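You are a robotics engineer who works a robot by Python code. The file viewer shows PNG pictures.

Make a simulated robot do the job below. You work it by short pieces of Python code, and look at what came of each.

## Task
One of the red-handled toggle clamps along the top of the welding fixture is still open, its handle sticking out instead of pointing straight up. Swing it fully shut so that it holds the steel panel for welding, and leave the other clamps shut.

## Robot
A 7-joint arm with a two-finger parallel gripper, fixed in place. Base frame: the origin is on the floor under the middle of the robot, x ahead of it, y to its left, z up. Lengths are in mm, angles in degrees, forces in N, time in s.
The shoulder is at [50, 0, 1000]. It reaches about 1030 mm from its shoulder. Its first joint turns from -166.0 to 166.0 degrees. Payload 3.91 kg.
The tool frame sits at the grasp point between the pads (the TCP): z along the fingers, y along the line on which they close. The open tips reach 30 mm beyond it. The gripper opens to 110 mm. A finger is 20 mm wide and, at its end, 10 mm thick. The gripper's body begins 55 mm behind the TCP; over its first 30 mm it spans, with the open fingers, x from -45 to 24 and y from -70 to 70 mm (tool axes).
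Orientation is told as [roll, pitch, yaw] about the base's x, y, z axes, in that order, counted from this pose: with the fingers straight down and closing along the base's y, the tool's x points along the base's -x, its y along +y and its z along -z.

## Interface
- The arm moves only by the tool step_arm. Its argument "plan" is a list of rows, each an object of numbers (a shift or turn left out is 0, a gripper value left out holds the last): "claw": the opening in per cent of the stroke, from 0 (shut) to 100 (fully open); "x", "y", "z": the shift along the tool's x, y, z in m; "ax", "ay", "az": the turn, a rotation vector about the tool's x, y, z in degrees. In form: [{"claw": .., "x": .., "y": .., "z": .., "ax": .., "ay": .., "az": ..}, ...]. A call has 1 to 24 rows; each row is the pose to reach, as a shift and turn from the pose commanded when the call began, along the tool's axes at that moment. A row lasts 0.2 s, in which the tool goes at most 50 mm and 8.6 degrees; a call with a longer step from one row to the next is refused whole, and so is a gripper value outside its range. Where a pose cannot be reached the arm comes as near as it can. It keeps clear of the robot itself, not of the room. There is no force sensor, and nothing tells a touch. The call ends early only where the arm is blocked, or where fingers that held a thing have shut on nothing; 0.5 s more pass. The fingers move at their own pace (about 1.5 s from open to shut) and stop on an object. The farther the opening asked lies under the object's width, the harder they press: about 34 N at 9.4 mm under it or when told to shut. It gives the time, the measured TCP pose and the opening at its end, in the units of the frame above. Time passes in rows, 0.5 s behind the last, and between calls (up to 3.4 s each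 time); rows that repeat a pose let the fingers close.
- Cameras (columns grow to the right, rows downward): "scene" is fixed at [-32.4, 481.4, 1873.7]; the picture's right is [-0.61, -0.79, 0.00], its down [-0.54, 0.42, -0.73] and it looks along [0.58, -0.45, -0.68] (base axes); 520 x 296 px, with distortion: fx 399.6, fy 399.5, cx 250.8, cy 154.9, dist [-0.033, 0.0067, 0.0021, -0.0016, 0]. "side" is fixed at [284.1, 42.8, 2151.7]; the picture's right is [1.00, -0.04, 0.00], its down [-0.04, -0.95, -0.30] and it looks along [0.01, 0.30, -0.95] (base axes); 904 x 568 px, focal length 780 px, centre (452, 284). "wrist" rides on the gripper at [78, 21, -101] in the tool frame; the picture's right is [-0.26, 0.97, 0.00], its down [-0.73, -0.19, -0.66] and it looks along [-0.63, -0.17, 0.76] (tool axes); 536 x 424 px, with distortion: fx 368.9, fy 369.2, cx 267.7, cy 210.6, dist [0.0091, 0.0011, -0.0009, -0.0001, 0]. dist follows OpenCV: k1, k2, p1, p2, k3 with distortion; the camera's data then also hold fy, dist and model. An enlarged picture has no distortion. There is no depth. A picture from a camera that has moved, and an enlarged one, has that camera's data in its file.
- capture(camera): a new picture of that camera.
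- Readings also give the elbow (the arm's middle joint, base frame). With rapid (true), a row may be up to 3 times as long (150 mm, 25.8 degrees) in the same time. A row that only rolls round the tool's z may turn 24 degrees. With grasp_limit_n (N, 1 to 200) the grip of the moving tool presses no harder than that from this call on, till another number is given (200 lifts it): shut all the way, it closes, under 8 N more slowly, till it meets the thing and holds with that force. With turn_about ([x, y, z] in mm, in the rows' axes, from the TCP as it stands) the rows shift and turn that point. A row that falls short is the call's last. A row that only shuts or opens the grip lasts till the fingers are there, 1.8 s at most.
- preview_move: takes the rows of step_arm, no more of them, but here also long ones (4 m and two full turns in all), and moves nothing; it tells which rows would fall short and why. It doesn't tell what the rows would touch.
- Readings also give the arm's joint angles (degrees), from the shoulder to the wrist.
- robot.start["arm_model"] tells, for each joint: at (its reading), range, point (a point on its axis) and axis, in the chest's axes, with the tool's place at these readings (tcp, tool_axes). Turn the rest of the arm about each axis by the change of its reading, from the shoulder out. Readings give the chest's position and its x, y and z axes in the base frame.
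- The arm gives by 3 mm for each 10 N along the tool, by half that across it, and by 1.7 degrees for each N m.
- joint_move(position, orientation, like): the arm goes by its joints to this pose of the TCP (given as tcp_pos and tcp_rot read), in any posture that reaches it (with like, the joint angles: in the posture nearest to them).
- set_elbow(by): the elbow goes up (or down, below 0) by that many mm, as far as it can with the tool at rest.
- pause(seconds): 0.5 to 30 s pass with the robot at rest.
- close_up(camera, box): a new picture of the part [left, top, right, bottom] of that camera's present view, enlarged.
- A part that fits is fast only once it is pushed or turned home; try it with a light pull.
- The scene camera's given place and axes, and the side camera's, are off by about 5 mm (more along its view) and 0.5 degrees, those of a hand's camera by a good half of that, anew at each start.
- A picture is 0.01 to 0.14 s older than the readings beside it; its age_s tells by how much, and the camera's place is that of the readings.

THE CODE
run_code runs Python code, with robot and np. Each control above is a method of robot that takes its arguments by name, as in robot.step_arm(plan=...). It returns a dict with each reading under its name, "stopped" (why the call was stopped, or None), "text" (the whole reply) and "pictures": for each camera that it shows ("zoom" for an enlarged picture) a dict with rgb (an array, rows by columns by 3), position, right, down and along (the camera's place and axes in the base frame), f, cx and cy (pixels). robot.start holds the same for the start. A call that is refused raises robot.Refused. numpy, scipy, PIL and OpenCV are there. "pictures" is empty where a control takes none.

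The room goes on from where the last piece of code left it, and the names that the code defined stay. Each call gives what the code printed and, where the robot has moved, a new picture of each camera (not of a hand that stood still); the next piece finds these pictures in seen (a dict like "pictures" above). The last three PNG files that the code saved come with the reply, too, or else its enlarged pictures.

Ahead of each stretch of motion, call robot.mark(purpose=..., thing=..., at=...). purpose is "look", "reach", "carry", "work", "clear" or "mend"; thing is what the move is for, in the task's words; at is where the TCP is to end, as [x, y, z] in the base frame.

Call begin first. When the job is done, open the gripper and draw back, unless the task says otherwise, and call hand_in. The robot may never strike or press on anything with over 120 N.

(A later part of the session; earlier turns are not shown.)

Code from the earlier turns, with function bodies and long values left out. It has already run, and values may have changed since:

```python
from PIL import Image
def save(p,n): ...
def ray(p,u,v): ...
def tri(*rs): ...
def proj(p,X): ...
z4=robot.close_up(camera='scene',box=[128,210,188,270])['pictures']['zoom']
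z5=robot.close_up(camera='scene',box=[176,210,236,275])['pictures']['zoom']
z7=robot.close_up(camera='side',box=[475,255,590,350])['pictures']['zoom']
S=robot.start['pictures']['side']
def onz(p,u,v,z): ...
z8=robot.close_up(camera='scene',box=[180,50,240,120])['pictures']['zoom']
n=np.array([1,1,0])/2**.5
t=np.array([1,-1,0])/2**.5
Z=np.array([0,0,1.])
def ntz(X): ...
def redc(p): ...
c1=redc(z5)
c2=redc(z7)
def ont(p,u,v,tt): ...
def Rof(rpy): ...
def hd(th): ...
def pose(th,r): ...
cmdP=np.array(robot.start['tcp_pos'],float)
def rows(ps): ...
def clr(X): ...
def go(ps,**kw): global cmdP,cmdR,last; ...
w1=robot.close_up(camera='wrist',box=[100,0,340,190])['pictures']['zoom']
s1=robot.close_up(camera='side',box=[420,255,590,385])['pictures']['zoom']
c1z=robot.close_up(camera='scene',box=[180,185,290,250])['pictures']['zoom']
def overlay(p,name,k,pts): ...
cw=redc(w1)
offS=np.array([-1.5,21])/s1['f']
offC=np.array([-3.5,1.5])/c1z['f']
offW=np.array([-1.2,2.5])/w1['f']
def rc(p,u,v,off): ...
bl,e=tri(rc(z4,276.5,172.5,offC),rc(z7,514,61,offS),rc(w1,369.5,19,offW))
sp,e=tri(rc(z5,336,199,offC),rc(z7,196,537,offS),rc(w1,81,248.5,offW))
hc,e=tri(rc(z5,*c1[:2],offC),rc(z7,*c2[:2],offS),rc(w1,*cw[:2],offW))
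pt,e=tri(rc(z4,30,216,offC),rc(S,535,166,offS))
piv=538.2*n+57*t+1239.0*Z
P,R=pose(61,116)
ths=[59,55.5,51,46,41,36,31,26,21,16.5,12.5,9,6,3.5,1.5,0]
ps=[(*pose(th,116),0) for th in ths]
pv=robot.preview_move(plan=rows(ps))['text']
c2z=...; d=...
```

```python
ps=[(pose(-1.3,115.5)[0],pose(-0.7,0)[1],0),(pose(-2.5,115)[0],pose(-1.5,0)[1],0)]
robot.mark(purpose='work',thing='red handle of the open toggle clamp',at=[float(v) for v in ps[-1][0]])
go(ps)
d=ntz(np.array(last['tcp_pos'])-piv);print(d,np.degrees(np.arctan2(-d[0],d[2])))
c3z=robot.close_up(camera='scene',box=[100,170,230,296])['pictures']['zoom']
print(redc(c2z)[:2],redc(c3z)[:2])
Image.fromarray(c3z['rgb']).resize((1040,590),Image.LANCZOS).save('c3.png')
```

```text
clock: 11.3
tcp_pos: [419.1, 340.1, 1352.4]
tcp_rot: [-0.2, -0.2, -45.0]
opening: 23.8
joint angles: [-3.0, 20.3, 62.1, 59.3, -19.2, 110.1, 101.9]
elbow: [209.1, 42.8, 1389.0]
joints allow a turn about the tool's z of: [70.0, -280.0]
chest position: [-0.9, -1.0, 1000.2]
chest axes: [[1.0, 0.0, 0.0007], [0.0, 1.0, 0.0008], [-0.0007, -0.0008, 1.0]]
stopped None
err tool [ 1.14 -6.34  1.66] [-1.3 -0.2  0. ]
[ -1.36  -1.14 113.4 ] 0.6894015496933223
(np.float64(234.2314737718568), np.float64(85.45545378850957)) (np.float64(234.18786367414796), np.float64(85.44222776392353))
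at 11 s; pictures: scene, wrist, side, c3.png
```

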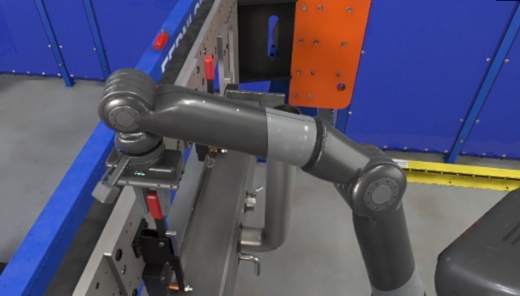

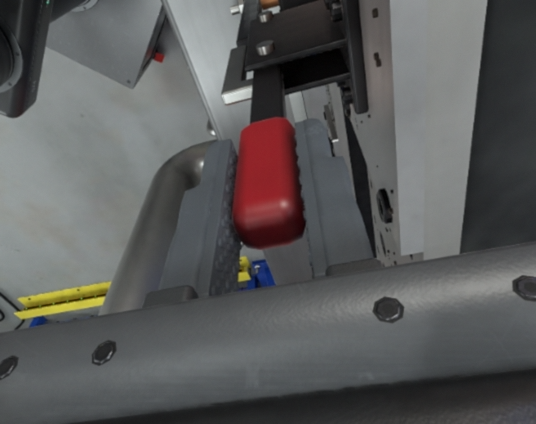

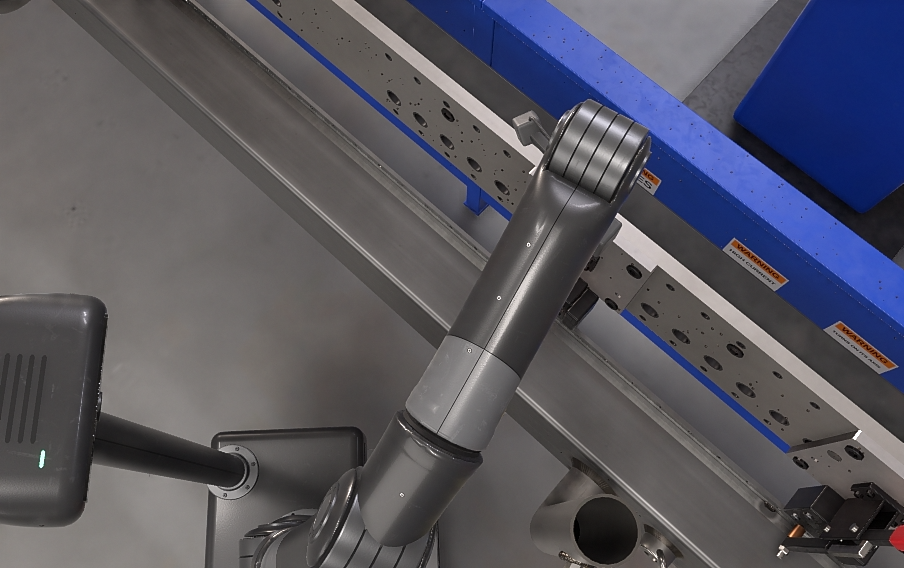

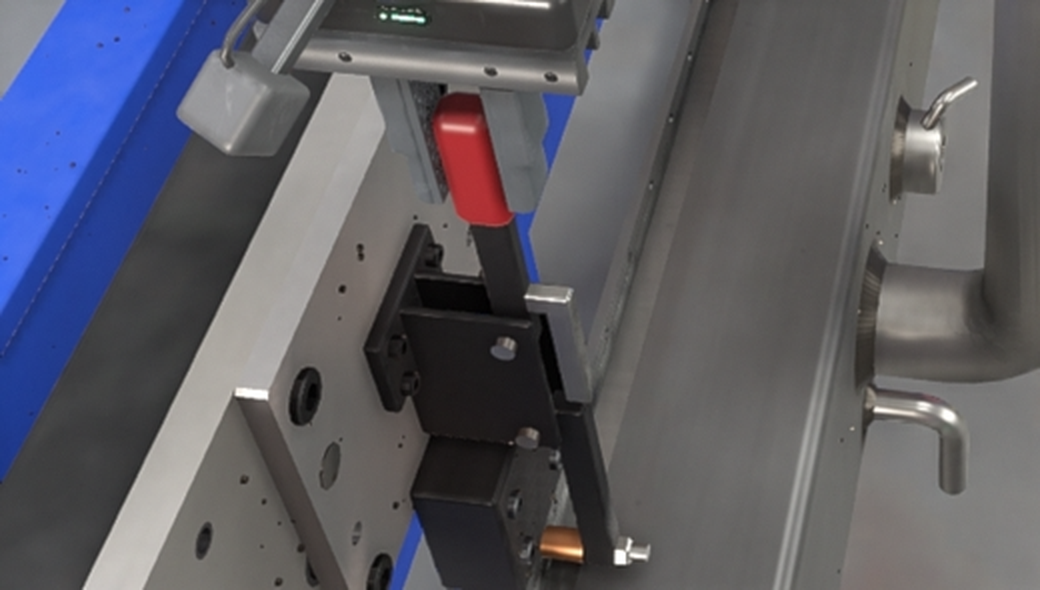

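```python
def ontc(p,u,v,tt):
    o,d=rc(p,u,v,offC);return o+d*(tt-o@t)/(d@t)
dd=ntz(ontc(c3z,246,113,57-5)-ontc(c3z,252,175.5,41.8));print('bar vs bolt',dd)
ps=[(*pose(0.5,115),0),(*pose(0.5,115),56)]
ps+=[(piv+(116+dz)*Z+dn*n,pose(a,0)[1],c) for dz,dn,a,c in [(8,-1.5,3.5,56),(22,-3,8,57),(40,-6,14,60),(60,-13,20,68),(77,-30,26,80),(88,-58,31,92),(93,-90,35,100),(95,-118,38,100),(95,-132,39,100)]]
pv=robot.preview_move(plan=rows(ps))['text'];print(pv)
if pv.startswith('every row') and abs(dd[0])<3:
    robot.mark(purpose='clear',thing='red handle of the toggle clamp',at=[float(v) for v in ps[-1][0]])
    go(ps)
    c4z=robot.close_up(camera='scene',box=[100,170,230,296])['pictures']['zoom']
    Image.fromarray(c4z['rgb']).resize((1040,590),Image.LANCZOS).save('c4.png')
    s4=robot.close_up(camera='side',box=[490,190,650,345])['pictures']['zoom'];save(s4,'s4.png')
```

```text
bar vs bolt [-2.95 10.2  68.28]
every row is in reach
clock: 15.6
tcp_pos: [327.1, 245.0, 1451.3]
tcp_rot: [39.1, 0.2, -44.8]
opening: 109.7
joint angles: [-12.9, -21.1, 14.4, 85.2, 16.3, 77.4, 74.9]
elbow: [-64.9, -16.0, 1404.8]
joints allow a turn about the tool's z of: [0.0, -300.0]
chest position: [-0.4, -0.5, 1000.2]
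chest axes: [[1.0, 0.0, 0.0], [0.0, 1.0, 0.0], [0.0, 0.0, 1.0]]
stopped None
err tool [-1.05 -0.48 -2.06] [-0.1   0.28 -0.03]
at 16 s; pictures: scene, wrist, side, c4.png, s4.png
```

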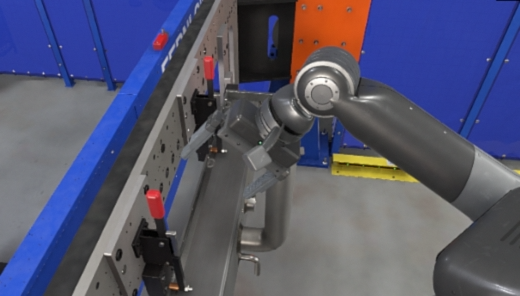

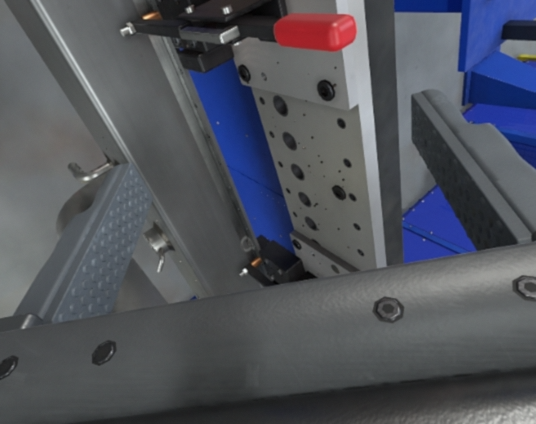

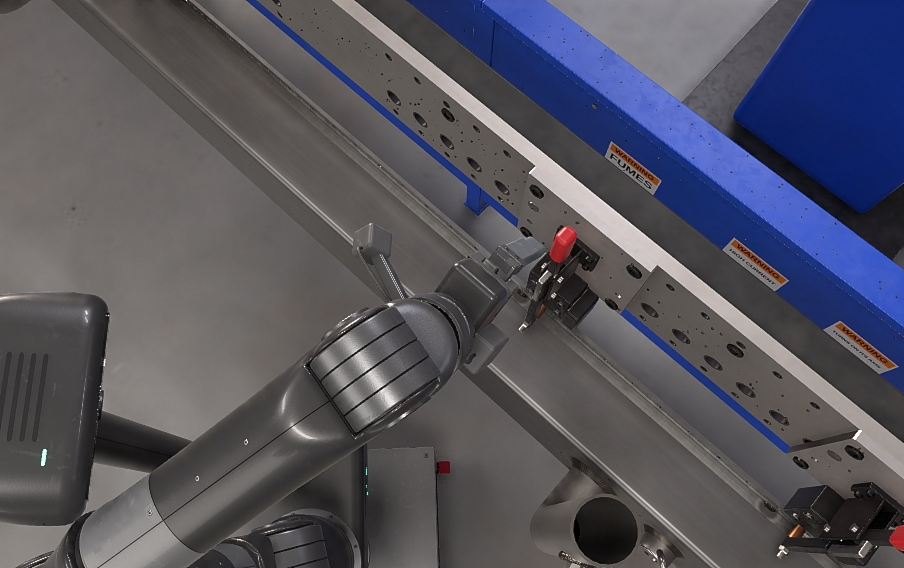

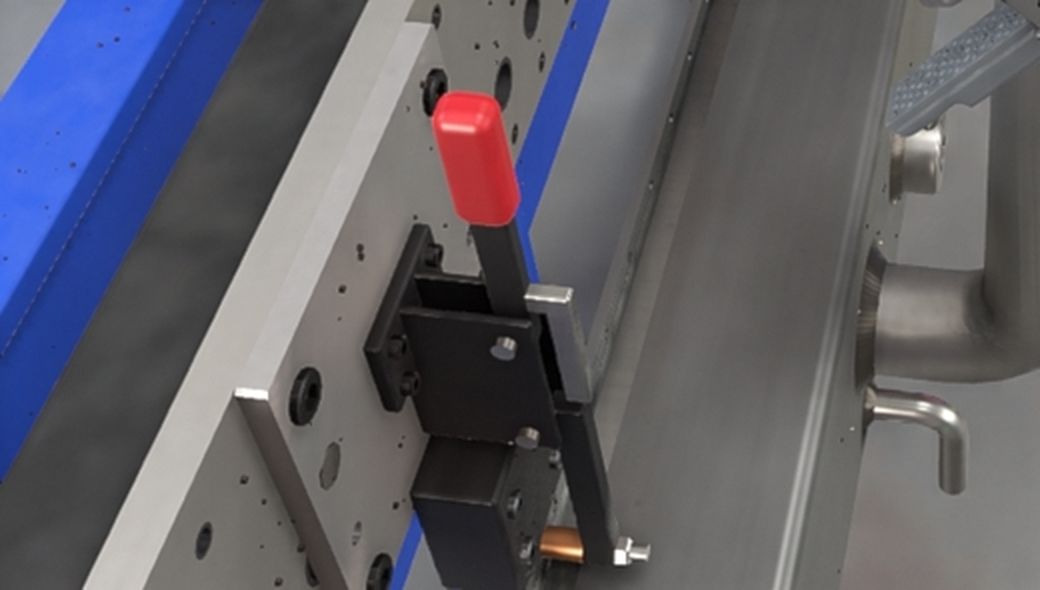

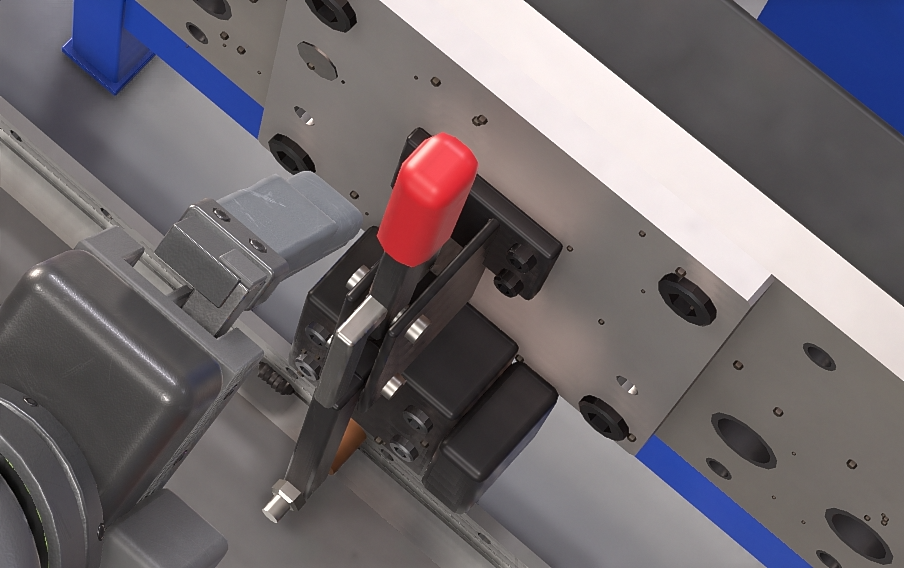

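```python
h2,e=tri(rc(c4z,*redc(c4z)[:2],offC),rc(s4,*redc(s4)[:2],offS))
b2_,e2=tri(rc(z4,276.5,172.5,offC),rc(z7,514,61,offS))
d=ntz(h2)-ntz(b2_);print(ntz(h2),e,d,np.degrees(np.arctan2(-d[0],d[2])))
z9=robot.close_up(camera='scene',box=[180,50,240,120])['pictures']['zoom'];print(redc(z8)[:2],redc(z9)[:2])
```

```text
[ 537.36   57.18 1342.28] [0.7, 0.7] [ -0.82  15.12 103.07] 0.4564226210832884
(np.float64(255.0968758204253), np.float64(74.20661590968759)) (np.float64(254.61179554390563), np.float64(74.5394495412844))
at 16 s; pictures: 035_zoom.png
```

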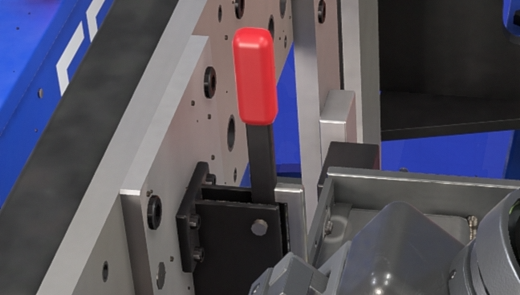

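Request:
hand_in()

```text
Handed in.
```

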